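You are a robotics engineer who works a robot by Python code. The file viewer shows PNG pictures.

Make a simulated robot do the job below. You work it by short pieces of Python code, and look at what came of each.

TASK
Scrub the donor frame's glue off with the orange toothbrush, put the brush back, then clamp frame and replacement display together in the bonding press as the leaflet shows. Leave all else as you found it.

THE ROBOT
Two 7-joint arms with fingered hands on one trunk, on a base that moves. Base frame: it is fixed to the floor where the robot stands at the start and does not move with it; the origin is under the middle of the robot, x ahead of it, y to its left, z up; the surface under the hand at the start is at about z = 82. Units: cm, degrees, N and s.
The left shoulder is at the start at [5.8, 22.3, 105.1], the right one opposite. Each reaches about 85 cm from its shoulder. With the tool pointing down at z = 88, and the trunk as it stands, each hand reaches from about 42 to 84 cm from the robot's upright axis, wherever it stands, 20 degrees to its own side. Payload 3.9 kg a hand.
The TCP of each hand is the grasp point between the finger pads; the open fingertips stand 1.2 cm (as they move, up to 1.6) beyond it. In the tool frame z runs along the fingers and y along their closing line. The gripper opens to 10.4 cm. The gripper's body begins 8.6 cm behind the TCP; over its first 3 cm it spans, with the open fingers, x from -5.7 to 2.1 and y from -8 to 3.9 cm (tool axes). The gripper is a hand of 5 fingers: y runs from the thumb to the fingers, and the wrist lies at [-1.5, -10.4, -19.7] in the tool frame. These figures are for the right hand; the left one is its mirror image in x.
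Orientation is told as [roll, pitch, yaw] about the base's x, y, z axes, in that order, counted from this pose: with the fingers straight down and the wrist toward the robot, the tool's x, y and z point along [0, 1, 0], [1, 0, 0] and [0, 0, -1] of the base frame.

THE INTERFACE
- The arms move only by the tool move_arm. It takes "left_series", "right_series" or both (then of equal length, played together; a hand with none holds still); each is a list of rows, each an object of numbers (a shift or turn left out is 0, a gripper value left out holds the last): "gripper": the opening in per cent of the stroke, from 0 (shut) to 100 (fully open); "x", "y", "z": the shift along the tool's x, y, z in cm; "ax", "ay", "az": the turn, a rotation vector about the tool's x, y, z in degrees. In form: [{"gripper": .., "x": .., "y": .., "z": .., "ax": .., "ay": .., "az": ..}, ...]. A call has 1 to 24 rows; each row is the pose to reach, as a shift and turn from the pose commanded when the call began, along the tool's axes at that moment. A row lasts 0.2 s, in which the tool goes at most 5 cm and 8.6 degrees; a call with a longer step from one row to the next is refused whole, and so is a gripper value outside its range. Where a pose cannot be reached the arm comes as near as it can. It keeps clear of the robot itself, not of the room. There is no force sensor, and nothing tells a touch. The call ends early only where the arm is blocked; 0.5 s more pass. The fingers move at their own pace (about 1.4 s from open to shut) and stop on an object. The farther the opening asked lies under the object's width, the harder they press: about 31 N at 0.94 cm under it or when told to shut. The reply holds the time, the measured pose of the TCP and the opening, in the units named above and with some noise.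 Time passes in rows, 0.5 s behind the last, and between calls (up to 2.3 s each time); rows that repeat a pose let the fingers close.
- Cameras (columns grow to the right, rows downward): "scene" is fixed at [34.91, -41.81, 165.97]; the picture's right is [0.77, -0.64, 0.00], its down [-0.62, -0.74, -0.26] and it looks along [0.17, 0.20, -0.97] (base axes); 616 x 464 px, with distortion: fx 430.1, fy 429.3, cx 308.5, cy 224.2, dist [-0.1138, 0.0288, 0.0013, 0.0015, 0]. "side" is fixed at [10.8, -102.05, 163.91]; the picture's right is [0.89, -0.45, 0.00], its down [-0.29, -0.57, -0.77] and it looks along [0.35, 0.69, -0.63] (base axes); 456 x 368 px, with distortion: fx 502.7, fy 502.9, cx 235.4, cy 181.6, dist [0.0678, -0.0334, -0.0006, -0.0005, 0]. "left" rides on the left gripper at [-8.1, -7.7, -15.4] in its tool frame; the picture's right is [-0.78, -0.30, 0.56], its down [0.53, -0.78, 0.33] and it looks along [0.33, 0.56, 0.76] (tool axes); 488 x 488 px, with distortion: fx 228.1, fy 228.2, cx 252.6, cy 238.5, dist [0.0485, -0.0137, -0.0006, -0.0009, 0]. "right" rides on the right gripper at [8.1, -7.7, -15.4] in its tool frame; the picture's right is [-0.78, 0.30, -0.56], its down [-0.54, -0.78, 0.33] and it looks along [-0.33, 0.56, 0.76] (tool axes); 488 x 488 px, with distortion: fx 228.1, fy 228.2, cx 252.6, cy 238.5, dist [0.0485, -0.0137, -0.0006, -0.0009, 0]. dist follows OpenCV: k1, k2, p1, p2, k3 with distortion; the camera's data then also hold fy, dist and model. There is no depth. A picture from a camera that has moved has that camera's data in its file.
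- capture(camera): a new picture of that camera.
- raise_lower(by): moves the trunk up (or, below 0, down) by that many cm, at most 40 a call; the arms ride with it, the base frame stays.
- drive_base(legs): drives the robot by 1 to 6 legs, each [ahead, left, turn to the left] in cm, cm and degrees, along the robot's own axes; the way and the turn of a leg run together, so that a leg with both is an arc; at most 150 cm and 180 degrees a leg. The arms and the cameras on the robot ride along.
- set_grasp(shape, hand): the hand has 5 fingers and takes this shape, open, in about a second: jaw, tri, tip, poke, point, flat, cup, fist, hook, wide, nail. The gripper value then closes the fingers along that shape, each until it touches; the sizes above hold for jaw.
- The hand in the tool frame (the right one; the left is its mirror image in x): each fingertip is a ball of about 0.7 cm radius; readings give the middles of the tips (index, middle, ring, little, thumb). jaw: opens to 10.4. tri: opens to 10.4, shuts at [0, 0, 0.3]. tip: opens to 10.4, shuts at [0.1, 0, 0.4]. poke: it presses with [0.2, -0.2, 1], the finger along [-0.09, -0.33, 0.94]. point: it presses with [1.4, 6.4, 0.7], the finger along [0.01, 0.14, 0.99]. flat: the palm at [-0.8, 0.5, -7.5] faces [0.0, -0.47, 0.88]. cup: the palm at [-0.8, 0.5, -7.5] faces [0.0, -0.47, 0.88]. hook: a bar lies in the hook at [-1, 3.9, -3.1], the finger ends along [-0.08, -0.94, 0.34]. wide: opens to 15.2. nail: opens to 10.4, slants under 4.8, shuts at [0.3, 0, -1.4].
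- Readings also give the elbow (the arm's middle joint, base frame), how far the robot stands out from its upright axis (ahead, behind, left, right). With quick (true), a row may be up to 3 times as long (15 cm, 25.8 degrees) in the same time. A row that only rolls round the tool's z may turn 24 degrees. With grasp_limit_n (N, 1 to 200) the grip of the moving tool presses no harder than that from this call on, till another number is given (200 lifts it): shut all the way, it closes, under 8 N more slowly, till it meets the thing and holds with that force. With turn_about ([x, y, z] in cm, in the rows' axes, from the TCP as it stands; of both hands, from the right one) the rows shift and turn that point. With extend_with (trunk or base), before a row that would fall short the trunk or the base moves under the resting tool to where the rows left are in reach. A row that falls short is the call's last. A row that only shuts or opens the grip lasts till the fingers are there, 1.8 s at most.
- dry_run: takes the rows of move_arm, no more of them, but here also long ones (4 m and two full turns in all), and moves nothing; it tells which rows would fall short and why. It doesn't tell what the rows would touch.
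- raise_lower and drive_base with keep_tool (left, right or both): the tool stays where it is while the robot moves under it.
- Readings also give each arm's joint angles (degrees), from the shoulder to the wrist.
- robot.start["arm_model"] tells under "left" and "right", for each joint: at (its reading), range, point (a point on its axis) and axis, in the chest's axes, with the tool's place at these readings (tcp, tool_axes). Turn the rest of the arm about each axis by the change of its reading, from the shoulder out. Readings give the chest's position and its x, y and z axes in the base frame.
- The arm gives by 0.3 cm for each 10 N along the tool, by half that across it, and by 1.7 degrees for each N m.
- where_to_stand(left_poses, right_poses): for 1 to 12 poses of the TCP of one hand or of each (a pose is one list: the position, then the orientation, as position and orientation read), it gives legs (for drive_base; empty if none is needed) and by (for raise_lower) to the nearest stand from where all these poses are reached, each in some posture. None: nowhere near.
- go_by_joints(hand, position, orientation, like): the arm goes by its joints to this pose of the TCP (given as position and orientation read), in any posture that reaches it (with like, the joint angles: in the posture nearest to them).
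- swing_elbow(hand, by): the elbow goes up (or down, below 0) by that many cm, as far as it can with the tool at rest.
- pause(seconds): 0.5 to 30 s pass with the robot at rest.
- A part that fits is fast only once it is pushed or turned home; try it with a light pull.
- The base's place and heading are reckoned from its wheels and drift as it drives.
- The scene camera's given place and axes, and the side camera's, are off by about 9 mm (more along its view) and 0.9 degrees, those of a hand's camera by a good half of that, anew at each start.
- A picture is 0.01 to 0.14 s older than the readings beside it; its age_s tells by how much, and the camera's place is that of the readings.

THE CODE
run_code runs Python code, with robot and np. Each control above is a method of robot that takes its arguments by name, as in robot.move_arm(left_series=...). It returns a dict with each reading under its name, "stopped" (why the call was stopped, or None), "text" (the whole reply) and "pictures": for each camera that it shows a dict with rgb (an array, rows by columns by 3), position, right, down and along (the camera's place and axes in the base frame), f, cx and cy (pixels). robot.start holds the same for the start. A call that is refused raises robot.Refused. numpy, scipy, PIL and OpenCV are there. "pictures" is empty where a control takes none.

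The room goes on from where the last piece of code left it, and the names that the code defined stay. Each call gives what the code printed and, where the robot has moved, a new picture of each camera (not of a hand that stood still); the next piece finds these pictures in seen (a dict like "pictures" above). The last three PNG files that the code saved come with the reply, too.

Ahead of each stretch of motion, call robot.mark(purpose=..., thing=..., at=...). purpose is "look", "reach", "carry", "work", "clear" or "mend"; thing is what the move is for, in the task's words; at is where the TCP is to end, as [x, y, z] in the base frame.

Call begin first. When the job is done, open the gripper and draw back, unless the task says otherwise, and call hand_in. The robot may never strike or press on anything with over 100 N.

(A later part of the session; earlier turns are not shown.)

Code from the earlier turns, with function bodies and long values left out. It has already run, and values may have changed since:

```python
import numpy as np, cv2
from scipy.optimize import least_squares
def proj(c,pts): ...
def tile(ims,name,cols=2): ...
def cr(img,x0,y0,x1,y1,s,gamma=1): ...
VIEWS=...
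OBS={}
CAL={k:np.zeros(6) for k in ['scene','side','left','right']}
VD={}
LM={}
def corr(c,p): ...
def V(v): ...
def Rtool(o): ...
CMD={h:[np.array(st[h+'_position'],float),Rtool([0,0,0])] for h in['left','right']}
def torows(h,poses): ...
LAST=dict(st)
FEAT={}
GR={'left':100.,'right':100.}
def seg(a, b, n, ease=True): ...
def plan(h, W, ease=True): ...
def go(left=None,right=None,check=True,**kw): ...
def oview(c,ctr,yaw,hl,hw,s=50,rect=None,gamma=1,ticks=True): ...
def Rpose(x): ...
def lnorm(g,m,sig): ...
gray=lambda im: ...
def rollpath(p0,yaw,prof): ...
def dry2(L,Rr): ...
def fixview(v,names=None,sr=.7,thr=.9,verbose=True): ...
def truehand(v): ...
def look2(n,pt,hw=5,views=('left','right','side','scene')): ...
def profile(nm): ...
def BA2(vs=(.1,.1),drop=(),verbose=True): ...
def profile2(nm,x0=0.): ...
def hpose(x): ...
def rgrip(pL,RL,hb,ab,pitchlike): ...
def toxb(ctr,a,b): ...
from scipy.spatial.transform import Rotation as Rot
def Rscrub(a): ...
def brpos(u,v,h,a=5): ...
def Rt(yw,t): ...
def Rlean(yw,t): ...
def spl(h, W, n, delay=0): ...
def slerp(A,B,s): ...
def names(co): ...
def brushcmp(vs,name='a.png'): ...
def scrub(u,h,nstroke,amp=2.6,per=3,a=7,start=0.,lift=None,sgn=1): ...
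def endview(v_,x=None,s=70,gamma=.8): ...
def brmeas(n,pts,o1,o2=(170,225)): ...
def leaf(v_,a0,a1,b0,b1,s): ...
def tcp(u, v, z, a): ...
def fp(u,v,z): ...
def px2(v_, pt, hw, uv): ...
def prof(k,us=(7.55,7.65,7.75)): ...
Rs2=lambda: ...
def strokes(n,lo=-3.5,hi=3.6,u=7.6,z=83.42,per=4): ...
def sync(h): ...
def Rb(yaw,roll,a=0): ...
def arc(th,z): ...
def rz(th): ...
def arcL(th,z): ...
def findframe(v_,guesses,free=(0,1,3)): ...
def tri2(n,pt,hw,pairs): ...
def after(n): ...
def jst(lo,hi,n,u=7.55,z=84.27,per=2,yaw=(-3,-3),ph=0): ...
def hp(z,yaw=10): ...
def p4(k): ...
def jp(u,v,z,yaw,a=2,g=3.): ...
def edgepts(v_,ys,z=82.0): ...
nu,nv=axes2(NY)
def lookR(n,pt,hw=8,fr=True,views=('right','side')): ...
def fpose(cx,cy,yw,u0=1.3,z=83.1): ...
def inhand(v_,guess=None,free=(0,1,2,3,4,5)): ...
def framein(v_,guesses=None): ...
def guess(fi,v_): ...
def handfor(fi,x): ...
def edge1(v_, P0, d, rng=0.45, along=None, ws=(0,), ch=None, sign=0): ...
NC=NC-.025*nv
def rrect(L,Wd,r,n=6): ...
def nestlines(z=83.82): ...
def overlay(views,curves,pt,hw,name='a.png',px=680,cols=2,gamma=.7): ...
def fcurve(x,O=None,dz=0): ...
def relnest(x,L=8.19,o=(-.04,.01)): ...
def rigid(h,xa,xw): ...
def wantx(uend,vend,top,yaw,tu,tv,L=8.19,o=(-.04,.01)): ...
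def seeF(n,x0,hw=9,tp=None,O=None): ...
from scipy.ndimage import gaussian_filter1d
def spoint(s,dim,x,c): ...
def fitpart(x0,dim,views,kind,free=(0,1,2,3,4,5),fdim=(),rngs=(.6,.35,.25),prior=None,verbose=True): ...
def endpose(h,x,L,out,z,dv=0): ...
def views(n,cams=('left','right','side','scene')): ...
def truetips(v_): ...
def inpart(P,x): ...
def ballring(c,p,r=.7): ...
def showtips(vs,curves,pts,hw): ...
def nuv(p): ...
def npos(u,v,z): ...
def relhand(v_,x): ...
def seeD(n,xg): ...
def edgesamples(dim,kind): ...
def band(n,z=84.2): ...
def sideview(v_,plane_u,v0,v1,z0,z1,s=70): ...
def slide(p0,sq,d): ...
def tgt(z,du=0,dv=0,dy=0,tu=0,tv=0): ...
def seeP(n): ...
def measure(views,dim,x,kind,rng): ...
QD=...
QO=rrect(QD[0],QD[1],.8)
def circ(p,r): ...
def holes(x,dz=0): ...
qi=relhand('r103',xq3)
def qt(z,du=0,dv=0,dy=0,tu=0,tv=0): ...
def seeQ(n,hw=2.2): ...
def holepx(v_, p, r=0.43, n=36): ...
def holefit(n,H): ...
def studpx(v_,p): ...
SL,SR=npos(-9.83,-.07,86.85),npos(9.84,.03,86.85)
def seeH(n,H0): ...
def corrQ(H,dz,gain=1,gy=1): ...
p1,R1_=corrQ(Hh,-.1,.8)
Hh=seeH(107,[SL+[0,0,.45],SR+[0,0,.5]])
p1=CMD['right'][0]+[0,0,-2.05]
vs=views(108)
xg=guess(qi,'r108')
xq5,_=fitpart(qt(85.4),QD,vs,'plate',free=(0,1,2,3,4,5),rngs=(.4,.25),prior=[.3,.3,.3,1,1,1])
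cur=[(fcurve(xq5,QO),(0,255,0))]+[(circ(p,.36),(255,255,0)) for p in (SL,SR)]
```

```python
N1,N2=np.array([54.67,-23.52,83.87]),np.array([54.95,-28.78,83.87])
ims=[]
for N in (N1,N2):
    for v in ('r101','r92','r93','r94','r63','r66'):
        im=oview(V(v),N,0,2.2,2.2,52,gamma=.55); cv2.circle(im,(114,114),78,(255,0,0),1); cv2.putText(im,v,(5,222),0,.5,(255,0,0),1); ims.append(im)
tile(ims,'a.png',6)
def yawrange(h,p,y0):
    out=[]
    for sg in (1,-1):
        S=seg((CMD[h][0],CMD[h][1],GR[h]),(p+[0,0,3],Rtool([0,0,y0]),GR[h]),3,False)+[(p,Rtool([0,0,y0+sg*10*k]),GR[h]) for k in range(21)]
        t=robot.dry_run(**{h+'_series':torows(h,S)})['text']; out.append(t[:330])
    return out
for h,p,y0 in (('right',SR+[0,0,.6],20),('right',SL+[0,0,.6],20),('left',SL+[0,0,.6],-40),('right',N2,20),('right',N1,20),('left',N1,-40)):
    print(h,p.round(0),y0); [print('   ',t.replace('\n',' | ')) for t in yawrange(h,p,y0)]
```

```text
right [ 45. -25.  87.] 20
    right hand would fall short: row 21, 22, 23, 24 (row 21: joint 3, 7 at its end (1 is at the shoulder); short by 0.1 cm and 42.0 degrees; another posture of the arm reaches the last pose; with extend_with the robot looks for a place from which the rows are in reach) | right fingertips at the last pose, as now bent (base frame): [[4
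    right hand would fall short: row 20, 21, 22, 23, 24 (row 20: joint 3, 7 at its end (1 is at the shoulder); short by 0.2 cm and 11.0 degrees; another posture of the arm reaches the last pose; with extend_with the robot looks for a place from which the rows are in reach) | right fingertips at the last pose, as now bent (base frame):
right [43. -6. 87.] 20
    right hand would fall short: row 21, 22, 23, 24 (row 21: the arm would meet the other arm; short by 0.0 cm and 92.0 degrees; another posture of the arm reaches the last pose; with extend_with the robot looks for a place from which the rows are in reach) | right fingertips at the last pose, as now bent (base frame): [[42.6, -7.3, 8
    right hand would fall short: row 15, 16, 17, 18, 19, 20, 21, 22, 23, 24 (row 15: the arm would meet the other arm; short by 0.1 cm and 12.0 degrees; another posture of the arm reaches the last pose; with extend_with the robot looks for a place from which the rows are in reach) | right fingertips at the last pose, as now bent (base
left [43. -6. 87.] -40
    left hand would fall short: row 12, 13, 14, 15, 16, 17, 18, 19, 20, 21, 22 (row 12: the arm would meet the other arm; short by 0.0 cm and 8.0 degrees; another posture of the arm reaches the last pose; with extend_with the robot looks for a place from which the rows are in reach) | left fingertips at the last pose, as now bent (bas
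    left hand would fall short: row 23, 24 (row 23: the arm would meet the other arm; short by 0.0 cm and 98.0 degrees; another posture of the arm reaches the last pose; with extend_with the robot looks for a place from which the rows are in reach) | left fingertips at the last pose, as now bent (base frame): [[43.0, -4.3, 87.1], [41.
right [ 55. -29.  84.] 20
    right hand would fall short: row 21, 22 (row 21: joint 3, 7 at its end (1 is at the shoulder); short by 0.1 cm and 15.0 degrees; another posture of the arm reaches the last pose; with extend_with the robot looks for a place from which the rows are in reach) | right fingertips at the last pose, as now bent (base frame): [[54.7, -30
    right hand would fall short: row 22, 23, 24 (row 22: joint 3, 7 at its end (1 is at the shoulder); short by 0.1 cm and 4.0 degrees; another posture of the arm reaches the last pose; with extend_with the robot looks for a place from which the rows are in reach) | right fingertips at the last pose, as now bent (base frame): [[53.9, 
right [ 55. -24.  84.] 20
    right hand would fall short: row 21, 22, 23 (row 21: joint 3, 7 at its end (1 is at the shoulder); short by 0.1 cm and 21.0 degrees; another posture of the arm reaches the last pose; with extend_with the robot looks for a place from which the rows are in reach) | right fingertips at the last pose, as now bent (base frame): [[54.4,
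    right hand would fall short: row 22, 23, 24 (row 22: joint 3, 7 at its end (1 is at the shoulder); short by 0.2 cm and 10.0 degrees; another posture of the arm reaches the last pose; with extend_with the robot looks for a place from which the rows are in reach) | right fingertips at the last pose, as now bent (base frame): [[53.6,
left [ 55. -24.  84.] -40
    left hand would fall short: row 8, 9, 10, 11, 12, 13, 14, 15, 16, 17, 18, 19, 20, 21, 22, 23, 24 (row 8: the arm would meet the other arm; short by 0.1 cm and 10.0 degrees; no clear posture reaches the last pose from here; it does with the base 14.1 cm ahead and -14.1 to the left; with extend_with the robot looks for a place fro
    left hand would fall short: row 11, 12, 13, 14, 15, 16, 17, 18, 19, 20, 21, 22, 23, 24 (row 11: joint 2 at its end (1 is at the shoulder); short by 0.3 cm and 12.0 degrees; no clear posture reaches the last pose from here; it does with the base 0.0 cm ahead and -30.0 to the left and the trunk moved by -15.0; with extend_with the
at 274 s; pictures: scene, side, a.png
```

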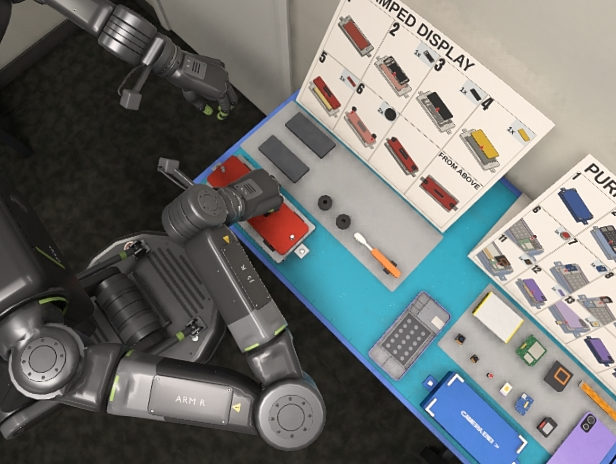

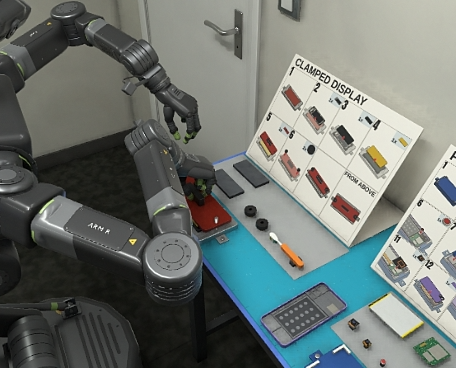

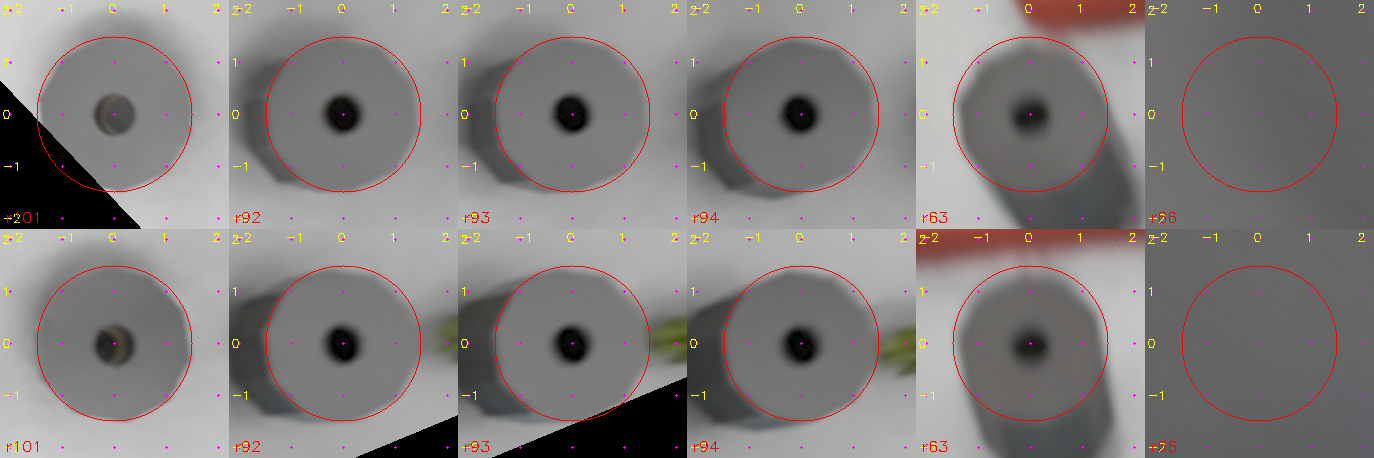

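```python
p0=CMD['right'][0]+[0,0,.35]
robot.mark(purpose='clear',thing='red plate',at=[float(a) for a in p0+[0,0,3]])
r=go(right=plan('right',[(p0,None,20,1),(p0,None,36,2)],ease=False))
RN=Rtool([0,0,8]); pn=np.r_[N2[:2],83.72]
for k in ['n2b','n2']: FEAT.pop(k,None)
robot.mark(purpose='reach',thing='knob nut',at=[float(a) for a in pn])
r=go(right=spl('right',[(p0+[0,0,2.6],None,38),(.45*p0+.55*pn+[0,0,4.6],RN,42),(pn+[-.3,.3,2.8],RN,42),(pn+[0,0,1.55],RN,42)],12))
vs=views(109,('right','side','scene'))
print((truetips('r109')-N2).round(2).tolist())
showtips(['r109','r109'],[(circ(N2,1.48),(0,255,0)),(circ(N2,.39),(0,255,0))],[('r109',N2),('side109',N2)],6)
```

```text
t 275.9 stopped None base [0.36, -0.23, 0.1] chest [1.77, -0.04, 105.89]
right [43.92, -15.72, 86.87] [0.0, -0.2, 3.4] cmd [ 43.93 -15.88  86.84] [ 0.  -0.5  3.6] w 3.75 q [ 86.  52. -72. 135.  53. -92.  74.]
   tips [[0.91, 2.51, 0.43], [-0.82, 2.58, 0.41], [-2.55, -0.73, -5.63], [-3.6, -0.8, -6.21], [0.02, -2.59, 0.32]]
t 278.7 stopped None base [0.37, -0.23, 0.1] chest [1.85, -0.13, 105.81]
right [54.96, -28.81, 85.34] [0.0, 0.2, 7.6] cmd [ 54.95 -28.78  85.27] [0. 0. 8.] w 4.36 q [ 83.  63. -69. 108.  62. -68.  39.]
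   tips [[0.93, 2.94, 0.34], [-0.81, 2.89, 0.4], [-2.4, -0.75, -5.55], [-3.6, -0.8, -6.21], [-0.01, -2.93, 0.32]]
r109 7 rms 0.28 [-0.08 -0.02  0.05  0.02  0.17 -0.02] ['trayNR', 'LF', 'LE', 'Lp2', 'Lp3', 'pp2', 'n1b']
[[2.79, 1.38, 1.01], [2.97, -0.35, 0.95], [-2.91, -0.33, 1.06]]
at 279 s; pictures: scene, right, side, a.png
```

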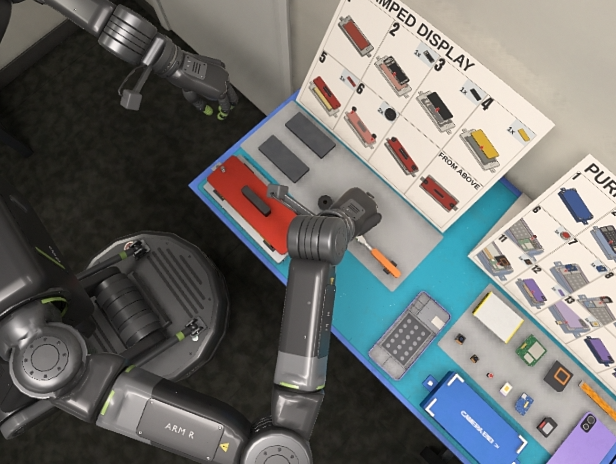

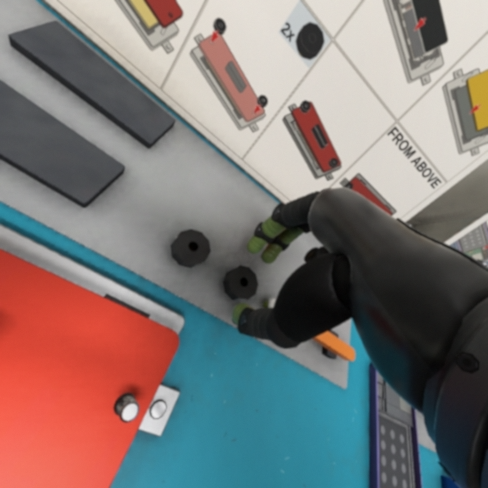

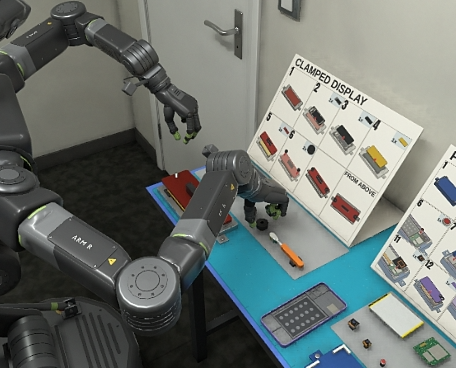

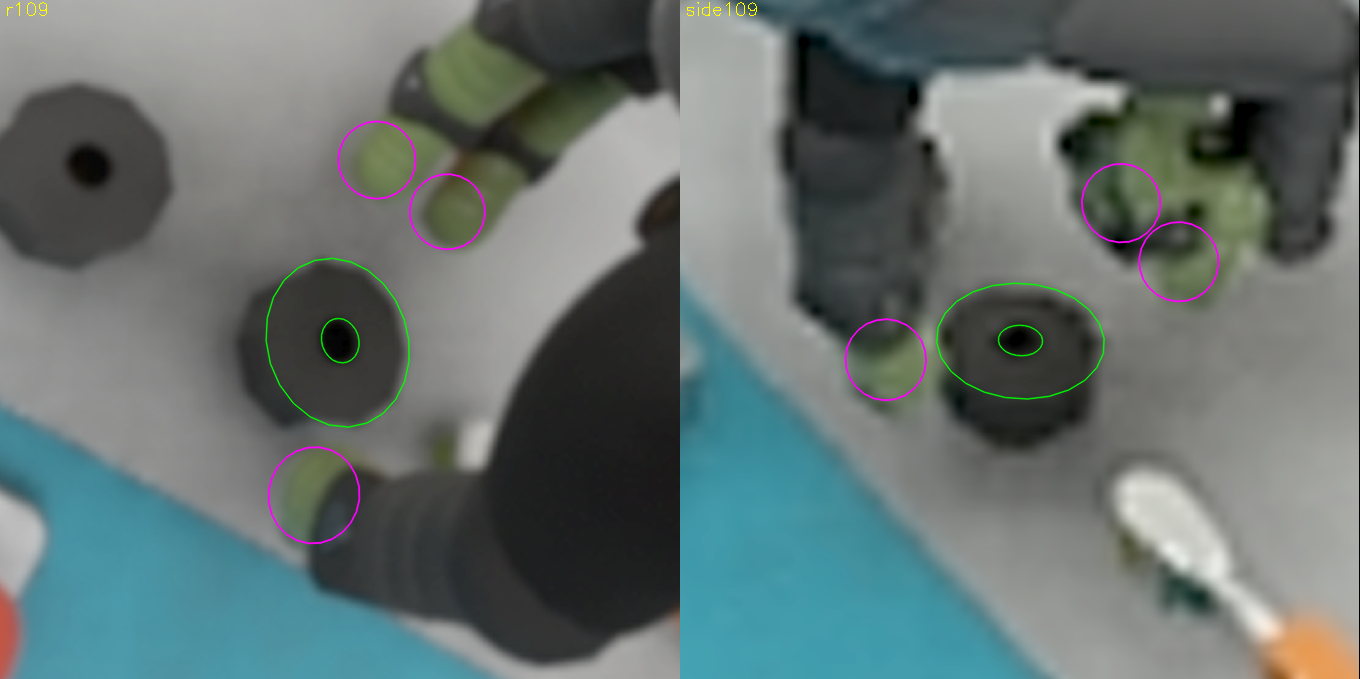

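```python
p0=CMD['right'][0]; p1=p0+[0,-.05,-1.58]
robot.mark(purpose='reach',thing='knob nut',at=[float(a) for a in p1])
r=go(right=plan('right',[(p1,None,38,4),(p1,None,5,1),(p1,None,5,2)]),grasp_limit_n=10)
vs=views(110,('right','side'))
print((truetips('r110')-N2).round(2).tolist())
print(studpx('r109',SR),studpx('r110',SR),nuv(V('r110')['position']).round(1))
x,_=fitpart(xq5,QD,['r109','r110'],'plate',free=(0,1,3),rngs=(.4,.25)); print([nuv(p).round(2) for p in holes(x)])
showtips(['r110','r110'],[(circ(N2,1.48),(0,255,0)),(circ(N2,.39),(0,255,0)),(circ(SR,.36),(0,255,0))],[('r110',N2),('side110',N2),('r110',SR),('r109',SR)],4)
```

```text
t 281.4 stopped None base [0.37, -0.23, 0.1] chest [1.84, -0.12, 105.82]
right [55.25, -28.93, 83.68] [0.2, 0.0, 8.1] cmd [ 54.95 -28.83  83.69] [0. 0. 8.] w 2.25 q [ 81.  63. -69. 108.  61. -66.  38.]
   tips [[0.84, 1.86, 0.39], [-0.88, 1.51, 0.34], [-2.43, -0.76, -6.25], [-3.59, -0.7, -6.94], [0.0, -1.99, 0.27]]
r110 6 rms 0.30 [ 0.01 -0.21  0.02  0.05  0.01  0.  ] ['trayNR', 'LF', 'Lp2', 'n1b', 'LE', 'Lp3']
[[2.17, 1.06, -0.52], [2.07, -0.7, -0.48], [-1.52, -0.32, -0.4]]
[ 9.92 -0.03 86.85] [ 9.93  0.01 86.85] [ 6.6  1.8 98.9]
fit [ 43.84 -15.53  85.46   5.8   -0.08  -0.19] [22.1   7.61  0.63] {'r109': (6, 10), 'r110': (7, 10)}
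[array([-9.97, -0.06, 85.43]), array([ 9.69,  0.08, 85.49])]
at 281 s; pictures: scene, right, side, a.png
```

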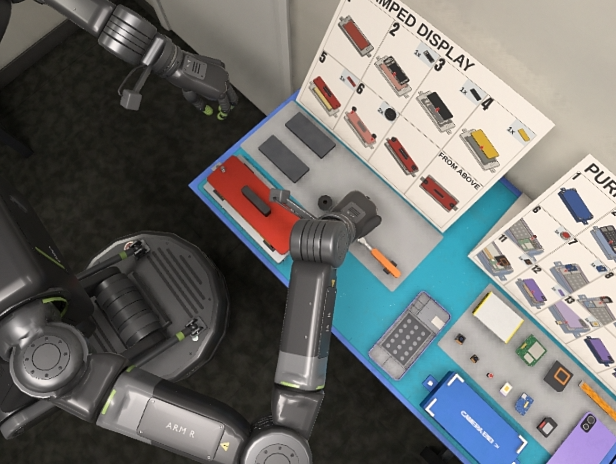

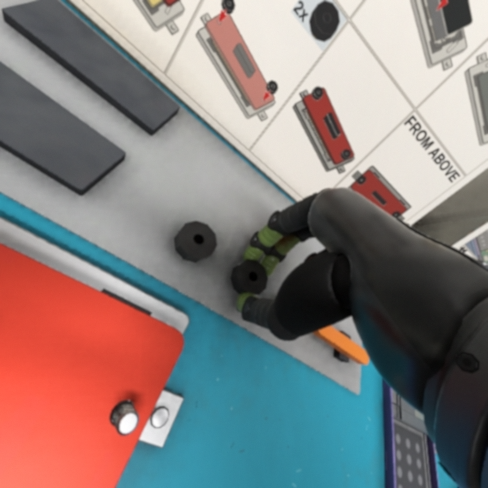

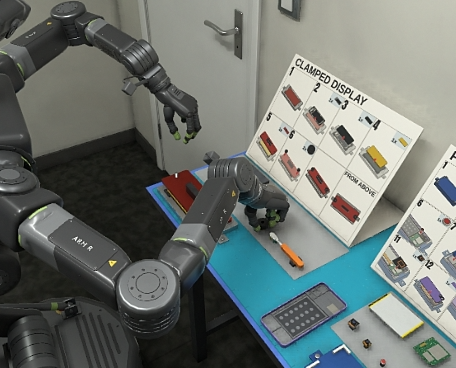

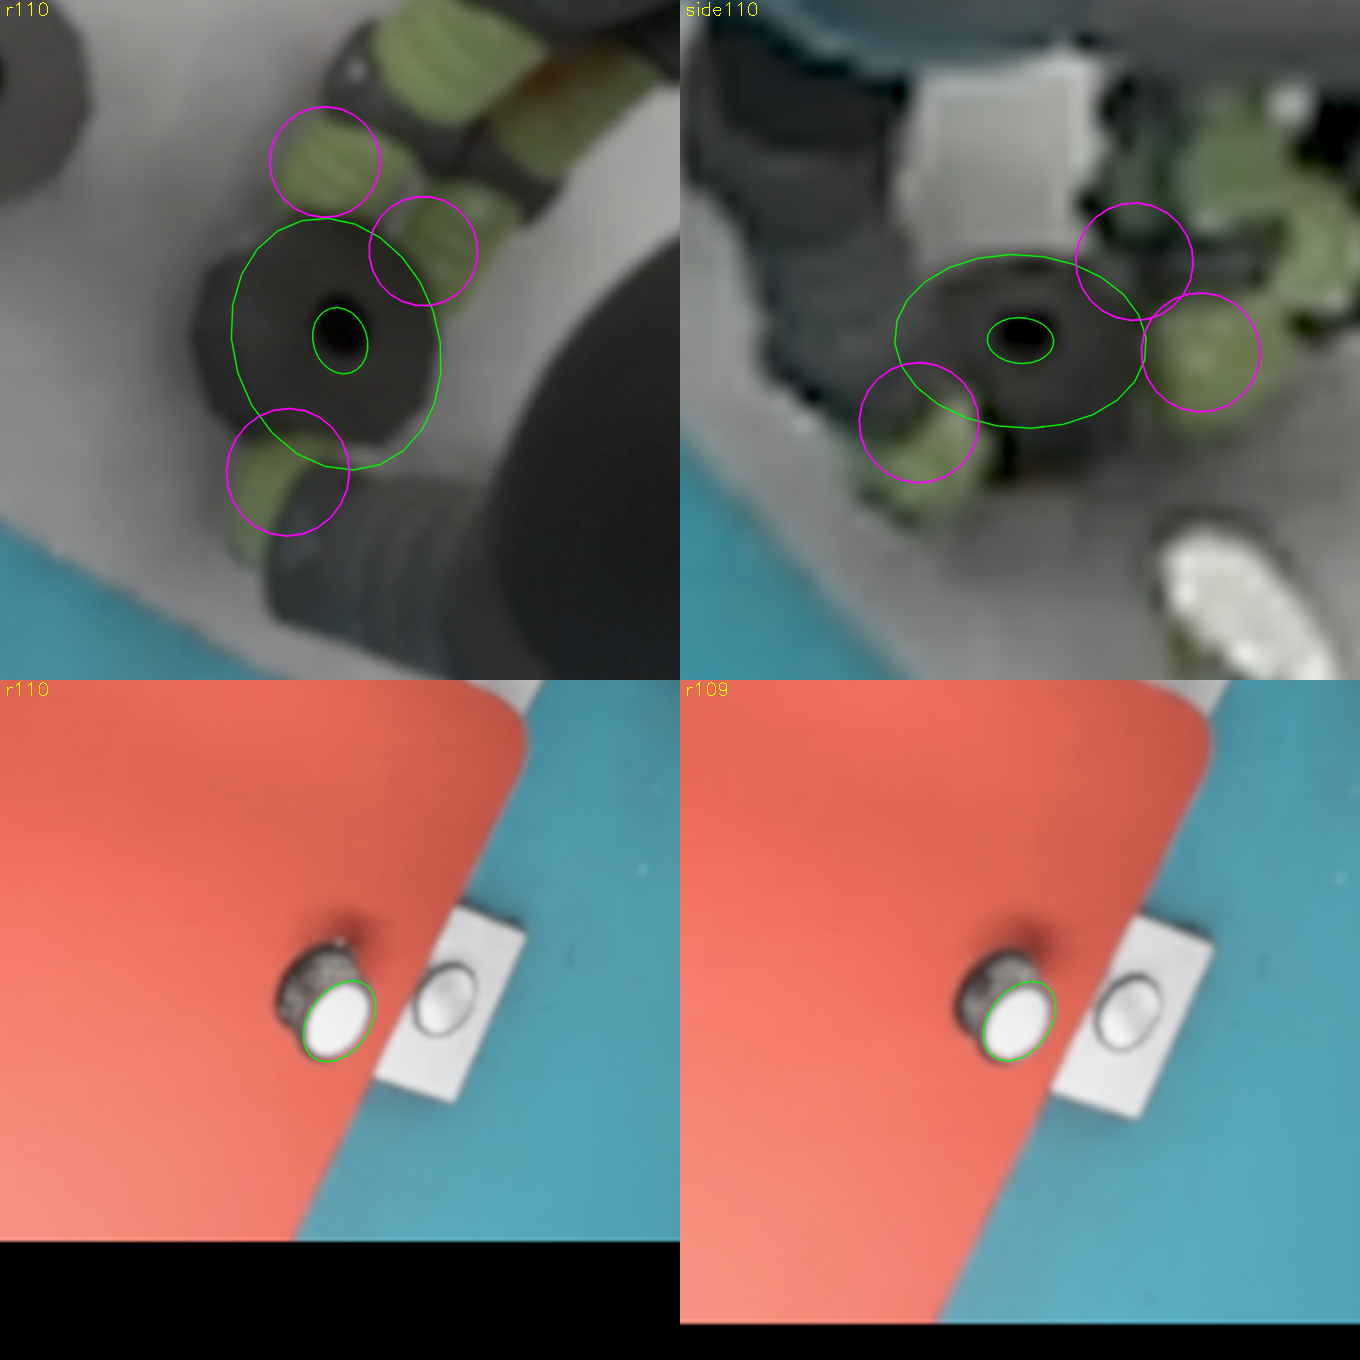

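```python
overlay([('r109',N2),('r110',N2),('side109',N2),('side110',N2)],[],None,3.2,gamma=.45)
print(LAST['right_fingertips'],LAST['right_position'])
```

```text
[[0.84, 1.86, 0.39], [-0.88, 1.51, 0.34], [-2.43, -0.76, -6.25], [-3.59, -0.7, -6.94], [0.0, -1.99, 0.27]] [55.25, -28.93, 83.68]
at 281 s; pictures: a.png
```

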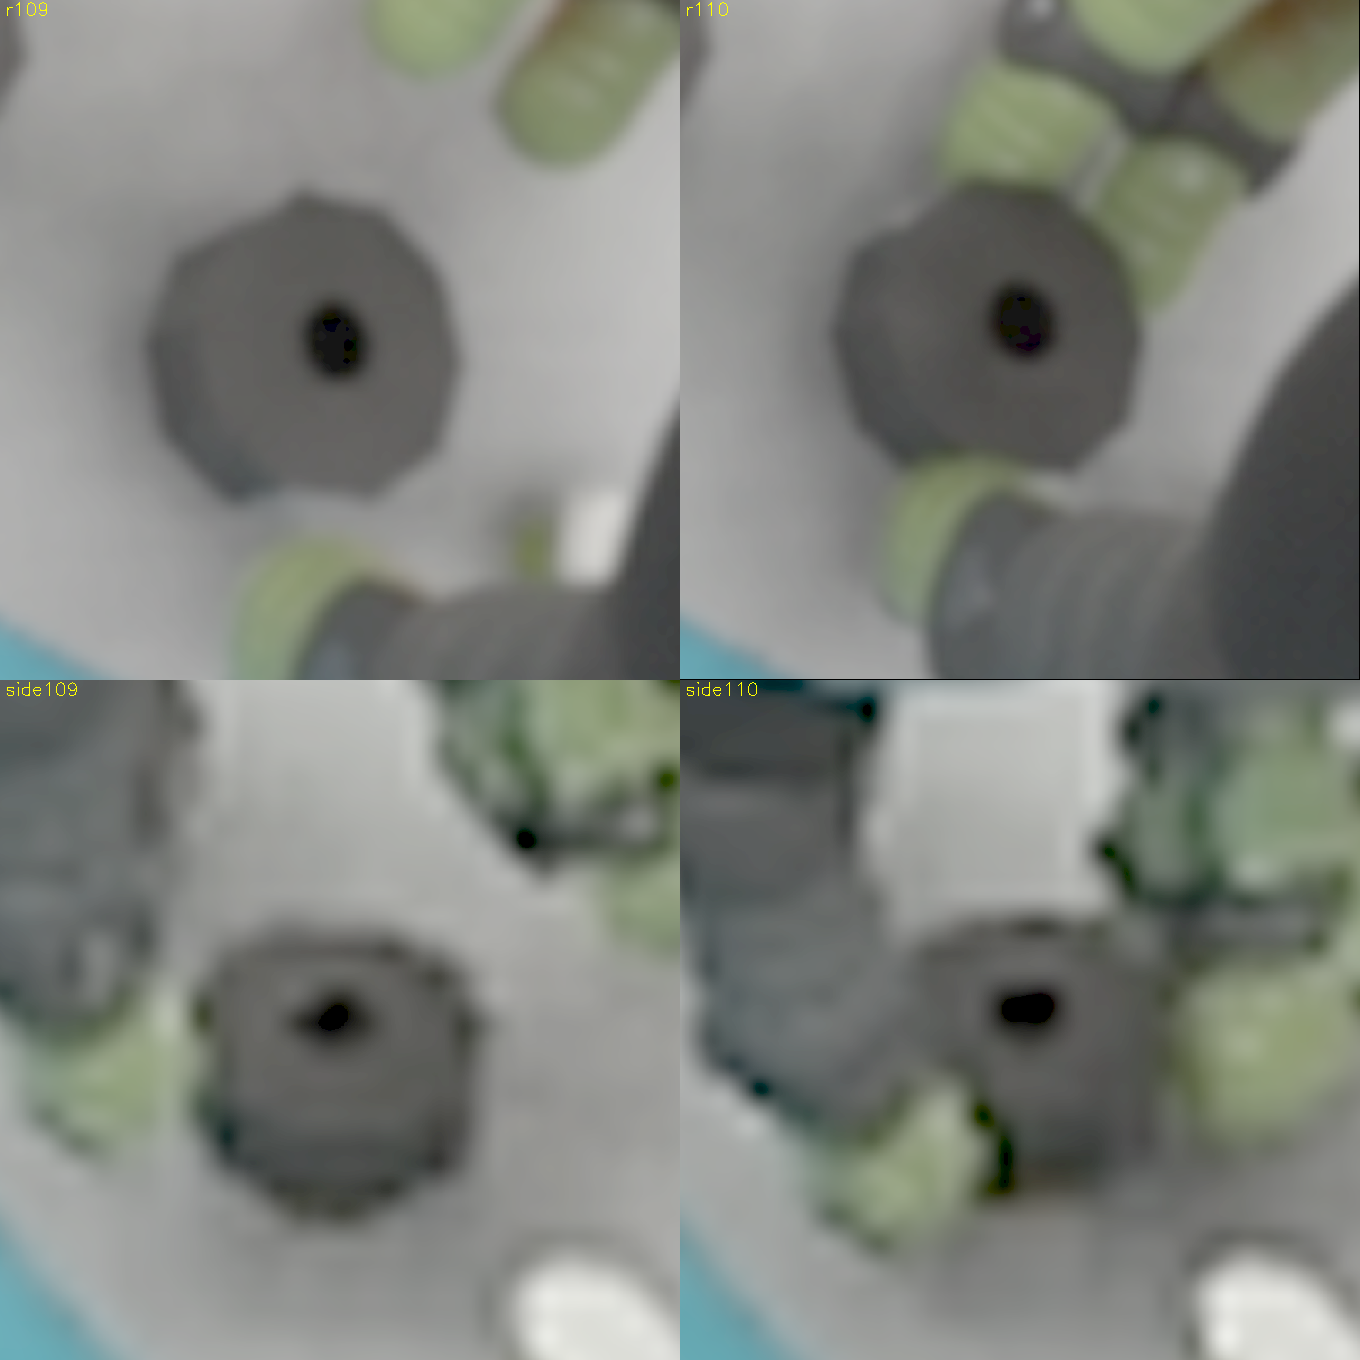

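```python
from scipy.spatial import ConvexHull
def nutverts(x,d):
    a=np.radians(np.arange(10)*36+x[3]); T=Rot.from_euler('xy',x[4:6],degrees=True).as_matrix()
    top=np.c_[d[0]*np.cos(a),d[0]*np.sin(a),np.zeros(10)]
    return x[:3]+np.vstack([top,top-[0,0,d[1]]])@T.T,T
def holeblob(c,p,r=.6):
    q=proj(c,p); k=c['f']/((p-c['position'])@c['along']); s=8; h=r*k*1.15
    im=cr(c['rgb'],q[0]-h,q[1]-h,q[0]+h,q[1]+h,s).astype(float).mean(-1); yy,xx=np.mgrid[:im.shape[0],:im.shape[1]]; rr=np.hypot(xx-h*s,yy-h*s)/s/h
    ref=np.median(im[(rr>.85)&(rr<1)]); lo=im[rr<.8].min()
    if ref-lo<12: return None
    w=np.clip((ref-im)/(ref-lo)-.3,0,.4)*(rr<.95); return np.array([(w*xx).sum(),(w*yy).sum()])/w.sum()/s+q-h
def fitnut(x0,d0,vl,free=(0,1,2,3,4,5),fd=(),prior=(.5,.5,.5,20,6,6),hole=True,verbose=True,rngs=(.45,.3,.2)):
    x=np.array(x0,float); d=np.array(d0,float); free=list(free); fd=list(fd); xs=x.copy(); C={v:V(v) for v in vl}
    for rng in rngs:
        M=[];Hb=[]
        for v_,c in C.items():
            Pv,T=nutverts(x,d); Q=proj(c,Pv); hv=ConvexHull(Q).vertices; k=c['f']/((x[:3]-c['position'])@c['along']); t=np.arange(-rng*k-1.5,rng*k+1.5,.1)
            for i,j in zip(hv,np.roll(hv,-1)):
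                e=Q[j]-Q[i]; nn=np.array([e[1],-e[0]])/np.linalg.norm(e)
                for f_ in (.25,.5,.75):
                    q=Q[i]+f_*e; uv=(q+t[:,None]*nn).astype(np.float32); im=cv2.remap(c['rgb'].astype(np.float32),uv[None,:,0],uv[None,:,1],cv2.INTER_CUBIC)[0]
                    f=im.mean(1); g=gaussian_filter1d(f,4,order=1); g[:8]=0; g[-8:]=0; m=int(np.argmax(g)); lo,hi=max(0,m-14),min(len(t)-1,m+14)
                    if f[hi]-f[lo]<22 or f[lo]>100 or m<=8 or m>=len(t)-9 or (im[hi,1]-im[hi,2]>14 and im[hi,1]>im[hi,0]-4): continue
                    w=np.maximum(g[lo:hi+1]-.5*g[m],0); M.append((v_,i,j,f_,q+nn*(t[lo:hi+1]*w).sum()/w.sum(),nn))
            if hole:
                hb=holeblob(c,x[:3])
                if hb is not None: Hb.append((v_,hb))
        def f(z):
            x_=x.copy(); x_[free]=z[:len(free)]; d_=d.copy(); d_[fd]=z[len(free):]; Pv,T=nutverts(x_,d_); Q={v:proj(c,Pv) for v,c in C.items()}
            return np.r_[[(Q[v][i]*(1-f_)+Q[v][j]*f_-q)@nn/.25 for v,i,j,f_,q,nn in M],np.ravel([(proj(C[v],x_[:3])-hb)/.12 for v,hb in Hb]),((x_-xs)/np.array(prior))[free]]
        o=least_squares(f,np.r_[x[free],d[fd]],loss='soft_l1',x_scale=.1); x[free]=o.x[:len(free)]; d[fd]=o.x[len(free):]
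    if verbose: print('nut',x.round(2),d.round(2),'n',len(M),len(Hb),'cost %.1f'%o.cost)
    return x,d,o.cost/max(len(M),1)
best=min((fitnut([*N2,s,0,0],[1.48,1.15],['r92','r101','r109','r103','r63'],free=(0,1,2,3),fd=(0,1),verbose=False) for s in (0,9,18,27)),key=lambda o:o[2]); xn2,ND=best[:2]; print(best)
best=min((fitnut([*N1,s,0,0],ND,['r92','r93','r109','r110','r103','r63'],free=(0,1,2,3),fd=(0,1),verbose=False) for s in (0,9,18,27)),key=lambda o:o[2]); xn1=best[0]; print(best)
xn,_,_=fitnut(xn2+[.12,.05,0,0,0,0],ND,['r110','side110'])
def nutcurves(x,d):
    Pv,T=nutverts(x,d); return [(np.vstack([Pv[:10],Pv[:1]]),(0,255,0)),(np.vstack([Pv[10:],Pv[10:11]]),(0,160,255))]
overlay(['r110','side110'],nutcurves(xn,ND),xn[:3],3.2,gamma=.5)
```

```text
(array([ 54.9240077 , -28.77604853,  83.8339634 ,   8.89682437,   0.        ,   0.        ]), array([1.49331693, 1.09824295]), np.float64(0.7199522347183972))
(array([ 54.67491302, -23.49462009,  83.86060041,   4.70183222,   0.        ,   0.        ]), array([1.48900667, 1.13320277]), np.float64(0.9078876626467907))
nut [ 55.13 -28.72  83.85  14.83  -0.59   0.05] [1.49 1.1 ] n 34 2 cost 22.1
at 281 s; pictures: a.png
```

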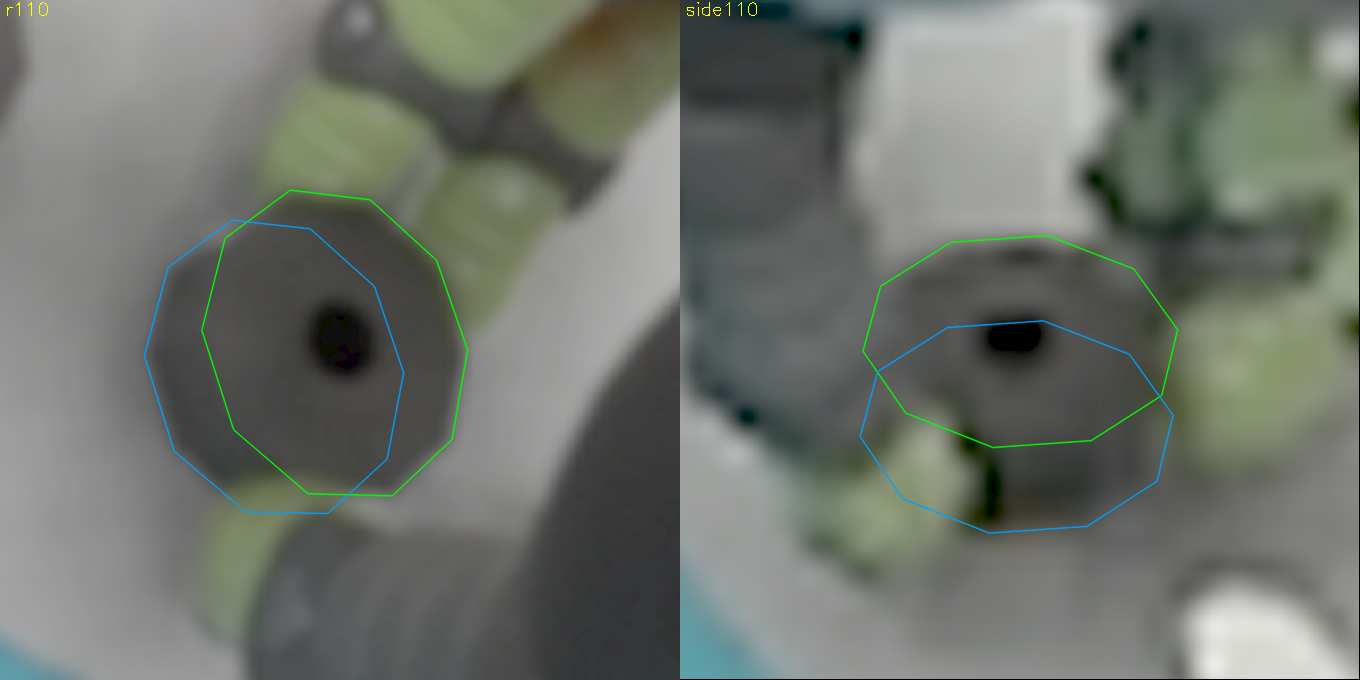

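```python
def nutin(v_,x):
    p_,R_=truehand(v_); T=nutverts(x,ND)[1]; return (x[:3]-p_)@R_,R_.T@T@rz(x[3])
def nutguess(ni,v_):
    p_,R_=truehand(v_); M=R_@ni[1]; n=M[:,2]; tx=np.degrees(np.arctan2(-n[1],np.hypot(n[0],n[2]))); ty=np.degrees(np.arctan2(n[0],n[2]))
    T=Rot.from_euler('xy',[tx,ty],degrees=True).as_matrix(); S=T.T@M; return np.r_[p_+R_@ni[0],np.degrees(np.arctan2(S[1,0],S[0,0])),tx,ty]
ni=nutin('r110',xn); print(ni[0].round(2),nutguess(ni,'r110').round(2))
SR=npos(9.86,.02,86.85)
RS=Rtool([0,0,25]); pT=SR+[0,0,2.3]-RS@ni[0]; p0=CMD['right'][0]
robot.mark(purpose='carry',thing='knob nut',at=[float(a) for a in pT])
r=go(right=spl('right',[(p0+[.1,0,2.5],None,None),(.6*p0+.4*pT+[0,0,3.9],slerp(RN,RS,.5),None),(pT+[.6,-.2,.7],RS,None),(pT,RS,None)],12))
def seeN(n,S,cams=('right','side'),hw=3.5,vl=None):
    vs=views(n,cams); xg=nutguess(ni,f'r{n}'); print('from hand',xg.round(2))
    x,_,_=fitnut(xg,ND,vl or vs,prior=(.3,.3,.3,10,4,4)); T=nutverts(x,ND)[1]; b=x[:3]-1.7*T[:,2]
    print('bottom off stud (u,v,z): fit',(nuv(b)-nuv(S)).round(2),'hand',(nuv(xg[:3]-1.7*nutverts(xg,ND)[1][:,2])-nuv(S)).round(2))
    cur=nutcurves(x,ND)+[(circ(S,.36),(255,255,0)),(circ(S-[0,0,1.4],.43),(255,255,0)),(fcurve(xq5,QO),(0,255,255))]
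    overlay(vs,cur,S+[0,0,.5],hw,gamma=.6); return x
xn=seeN(111,SR)
```

```text
[ 0.14 -0.25 -0.11] [ 55.13 -28.72  83.85  14.83  -0.59   0.05]
t 284.3 stopped None base [0.37, -0.23, 0.1] chest [1.7, -0.13, 105.81]
right [45.11, -25.51, 89.08] [0.1, 0.1, 25.1] cmd [ 45.08 -25.51  89.04] [ 0.  0. 25.] w 2.21 q [ 82.  74. -63. 127.  75. -68.  29.]
   tips [[0.84, 1.86, 0.39], [-0.88, 1.51, 0.34], [-2.52, -0.46, -6.51], [-3.67, -0.45, -7.12], [0.0, -1.99, 0.27]]
r111 7 rms 0.13 [ 0.14  0.03 -0.11  0.   -0.02  0.  ] ['trayNR', 'L6', 'L2x', 'LF', 'Lp3', 'Lp5', 'Lp6']
from hand [ 44.82 -25.6   89.34  31.85  -0.7   -0.13]
nut [ 44.99 -25.37  89.15  36.44   2.72  -2.79] [1.49 1.1 ] n 27 2 cost 38.3
bottom off stud (u,v,z): fit [-0.17  0.3   0.6 ] hand [0.13 0.02 0.79]
at 284 s; pictures: scene, right, side, a.png
```

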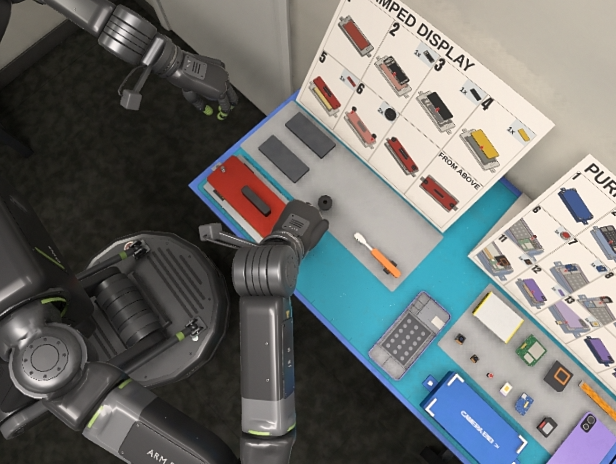

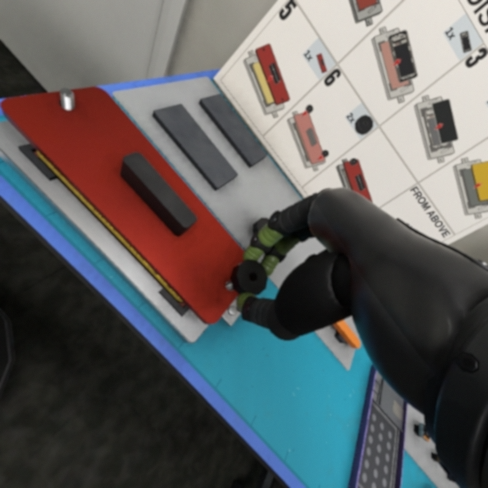

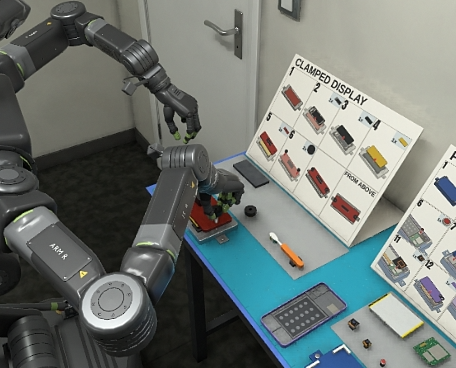

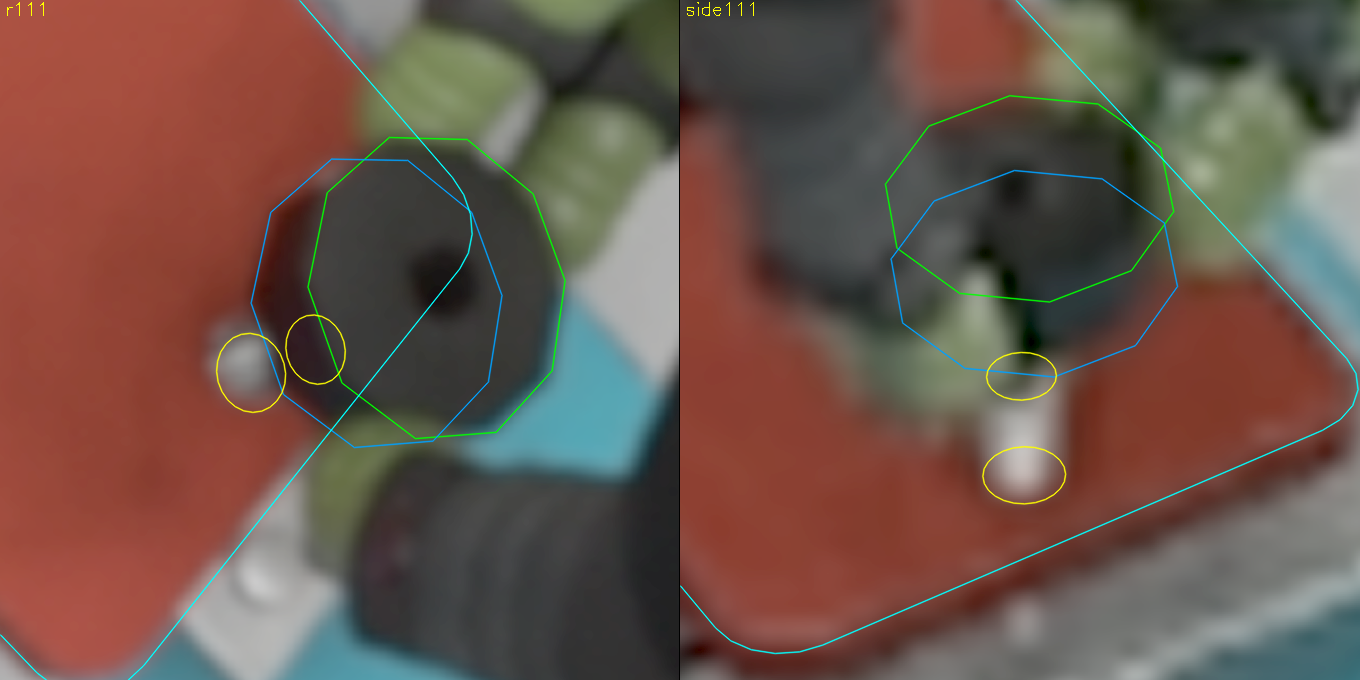

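```python
def fixplate(v_,x=None,verbose=True):
    # refine the view's pose from landmarks plus the plate's outline
    x=XQ if x is None else x; cam=VIEWS[v_]['cam']
    ks=[k for k,w in OBS if w==v_ and k in LM and k in FEAT]; P=np.array([LM[k] for k in ks]).reshape(-1,3); U=np.array([OBS[(k,v_)][0] for k in ks]).reshape(-1,2)
    for rng in (.35,.2):
        M=measure([v_],QD,x,'plate',rng); c=V(v_); PP=np.array([spoint(s,QD,x,c)[0] for _,s,q,nn in M]); Q=np.array([m[2] for m in M]); NN=np.array([m[3] for m in M])
        def f(d):
            c=corr(VIEWS[v_]['c'],CAL[cam]+d); return np.r_[((proj(c,P)-U)/.4).ravel() if len(ks) else [],((proj(c,PP)-Q)*NN).sum(1)/.3,d/.15]
        o=least_squares(f,VD.get(v_,np.zeros(6)),loss='cauchy'); VD[v_]=o.x
    if verbose: print(v_,len(ks),len(M),o.x.round(2),'edge rms %.2f'%np.sqrt(np.median((o.fun[2*len(ks):-6]*.3)**2)))
XQ,_=fitpart(xq5,QD,['l108','r108','side108','scene108','scene109','scene111','side111','r109','r110'],'plate',rngs=(.3,.2)); print([nuv(p).round(2) for p in holes(XQ)])
fixplate('r111')
for v in ('r110','r111'): print(v,holeblob(V(v),nutguess(ni,v)[:3]).round(2))
xg=nutguess(ni,'r111'); print(nuv(xg).round(2),nuv(SR))
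cur=nutcurves(xg,ND)+[(circ(xg[:3],.39),(0,255,0)),(circ(SR,.36),(255,255,0)),(circ(SR-[0,0,1.41],.43),(255,255,0)),(fcurve(XQ,QO),(0,255,255))]
overlay(['r111','side111'],cur,SR+[0,0,.5],3.5,gamma=.5); overlay(['r111','side111'],[],SR+[0,0,.5],3.5,gamma=.45,name='b.png')
```

```text
Traceback (most recent call last):
  File "code204", line 11, in <module>
    XQ,_=fitpart(xq5,QD,['l108','r108','side108','scene108','scene109','scene111','side111','r109','r110'],'plate',rngs=(.3,.2)); print([nuv(p).round(2) for p in holes(XQ)])
         ~~~~~~~^^^^^^^^^^^^^^^^^^^^^^^^^^^^^^^^^^^^^^^^^^^^^^^^^^^^^^^^^^^^^^^^^^^^^^^^^^^^^^^^^^^^^^^^^^^^^^^^^^^^^^^^^^^^^^^^
  File "code159", line 44, in fitpart
    x=np.array(x0,float); dim=np.array(dim,float); free=list(free); fdim=list(fdim); xs=x.copy(); C={v:V(v) for v in views}
                                                                                                       ~^^^
  File "code5", line 21, in V
    def V(v): return corr(VIEWS[v]['c'],CAL[VIEWS[v]['cam']]+VD.get(v,np.zeros(6)))
                          ~~~~~^^^
KeyError: 'scene111'
at 284 s; pictures: none, as the robot has not moved
```

```python
XQ,_=fitpart(xq5,QD,['l108','r108','side108','scene108','scene109','side111','r109','r110'],'plate',rngs=(.3,.2)); print([nuv(p).round(2) for p in holes(XQ)])
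fixplate('r111')
for v in ('r110','r111'): print(v,holeblob(V(v),nutguess(ni,v)[:3]).round(2))
xg=nutguess(ni,'r111'); print(nuv(xg).round(2),nuv(SR))
cur=nutcurves(xg,ND)+[(circ(xg[:3],.39),(0,255,0)),(circ(SR,.36),(255,255,0)),(circ(SR-[0,0,1.41],.43),(255,255,0)),(fcurve(XQ,QO),(0,255,255))]
overlay(['r111','side111'],cur,SR+[0,0,.5],3.5,gamma=.5); overlay(['r111','side111'],[],SR+[0,0,.5],3.5,gamma=.45,name='b.png')
```

```text
fit [ 43.83 -15.58  85.43   5.82  -0.31   0.13] [22.1   7.61  0.63] {'l108': (16, 20), 'r108': (15, 23), 'side108': (13, 14), 'scene108': (19, 24), 'scene109': (20, 23), 'side111': (12, 12), 'r109': (7, 10), 'r110': (5, 10)}
[array([-9.93, -0.08, 85.45]), array([ 9.73,  0.07, 85.41])]
r111 7 28 [ 0.18  0.11 -0.19 -0.05  0.1   0.04] edge rms 0.09
r110 [252.64 276.01]
r111 [252.69 276.3 ]
[10.01 -0.04 89.39] [ 9.86  0.02 86.85]
at 284 s; pictures: a.png, b.png
```

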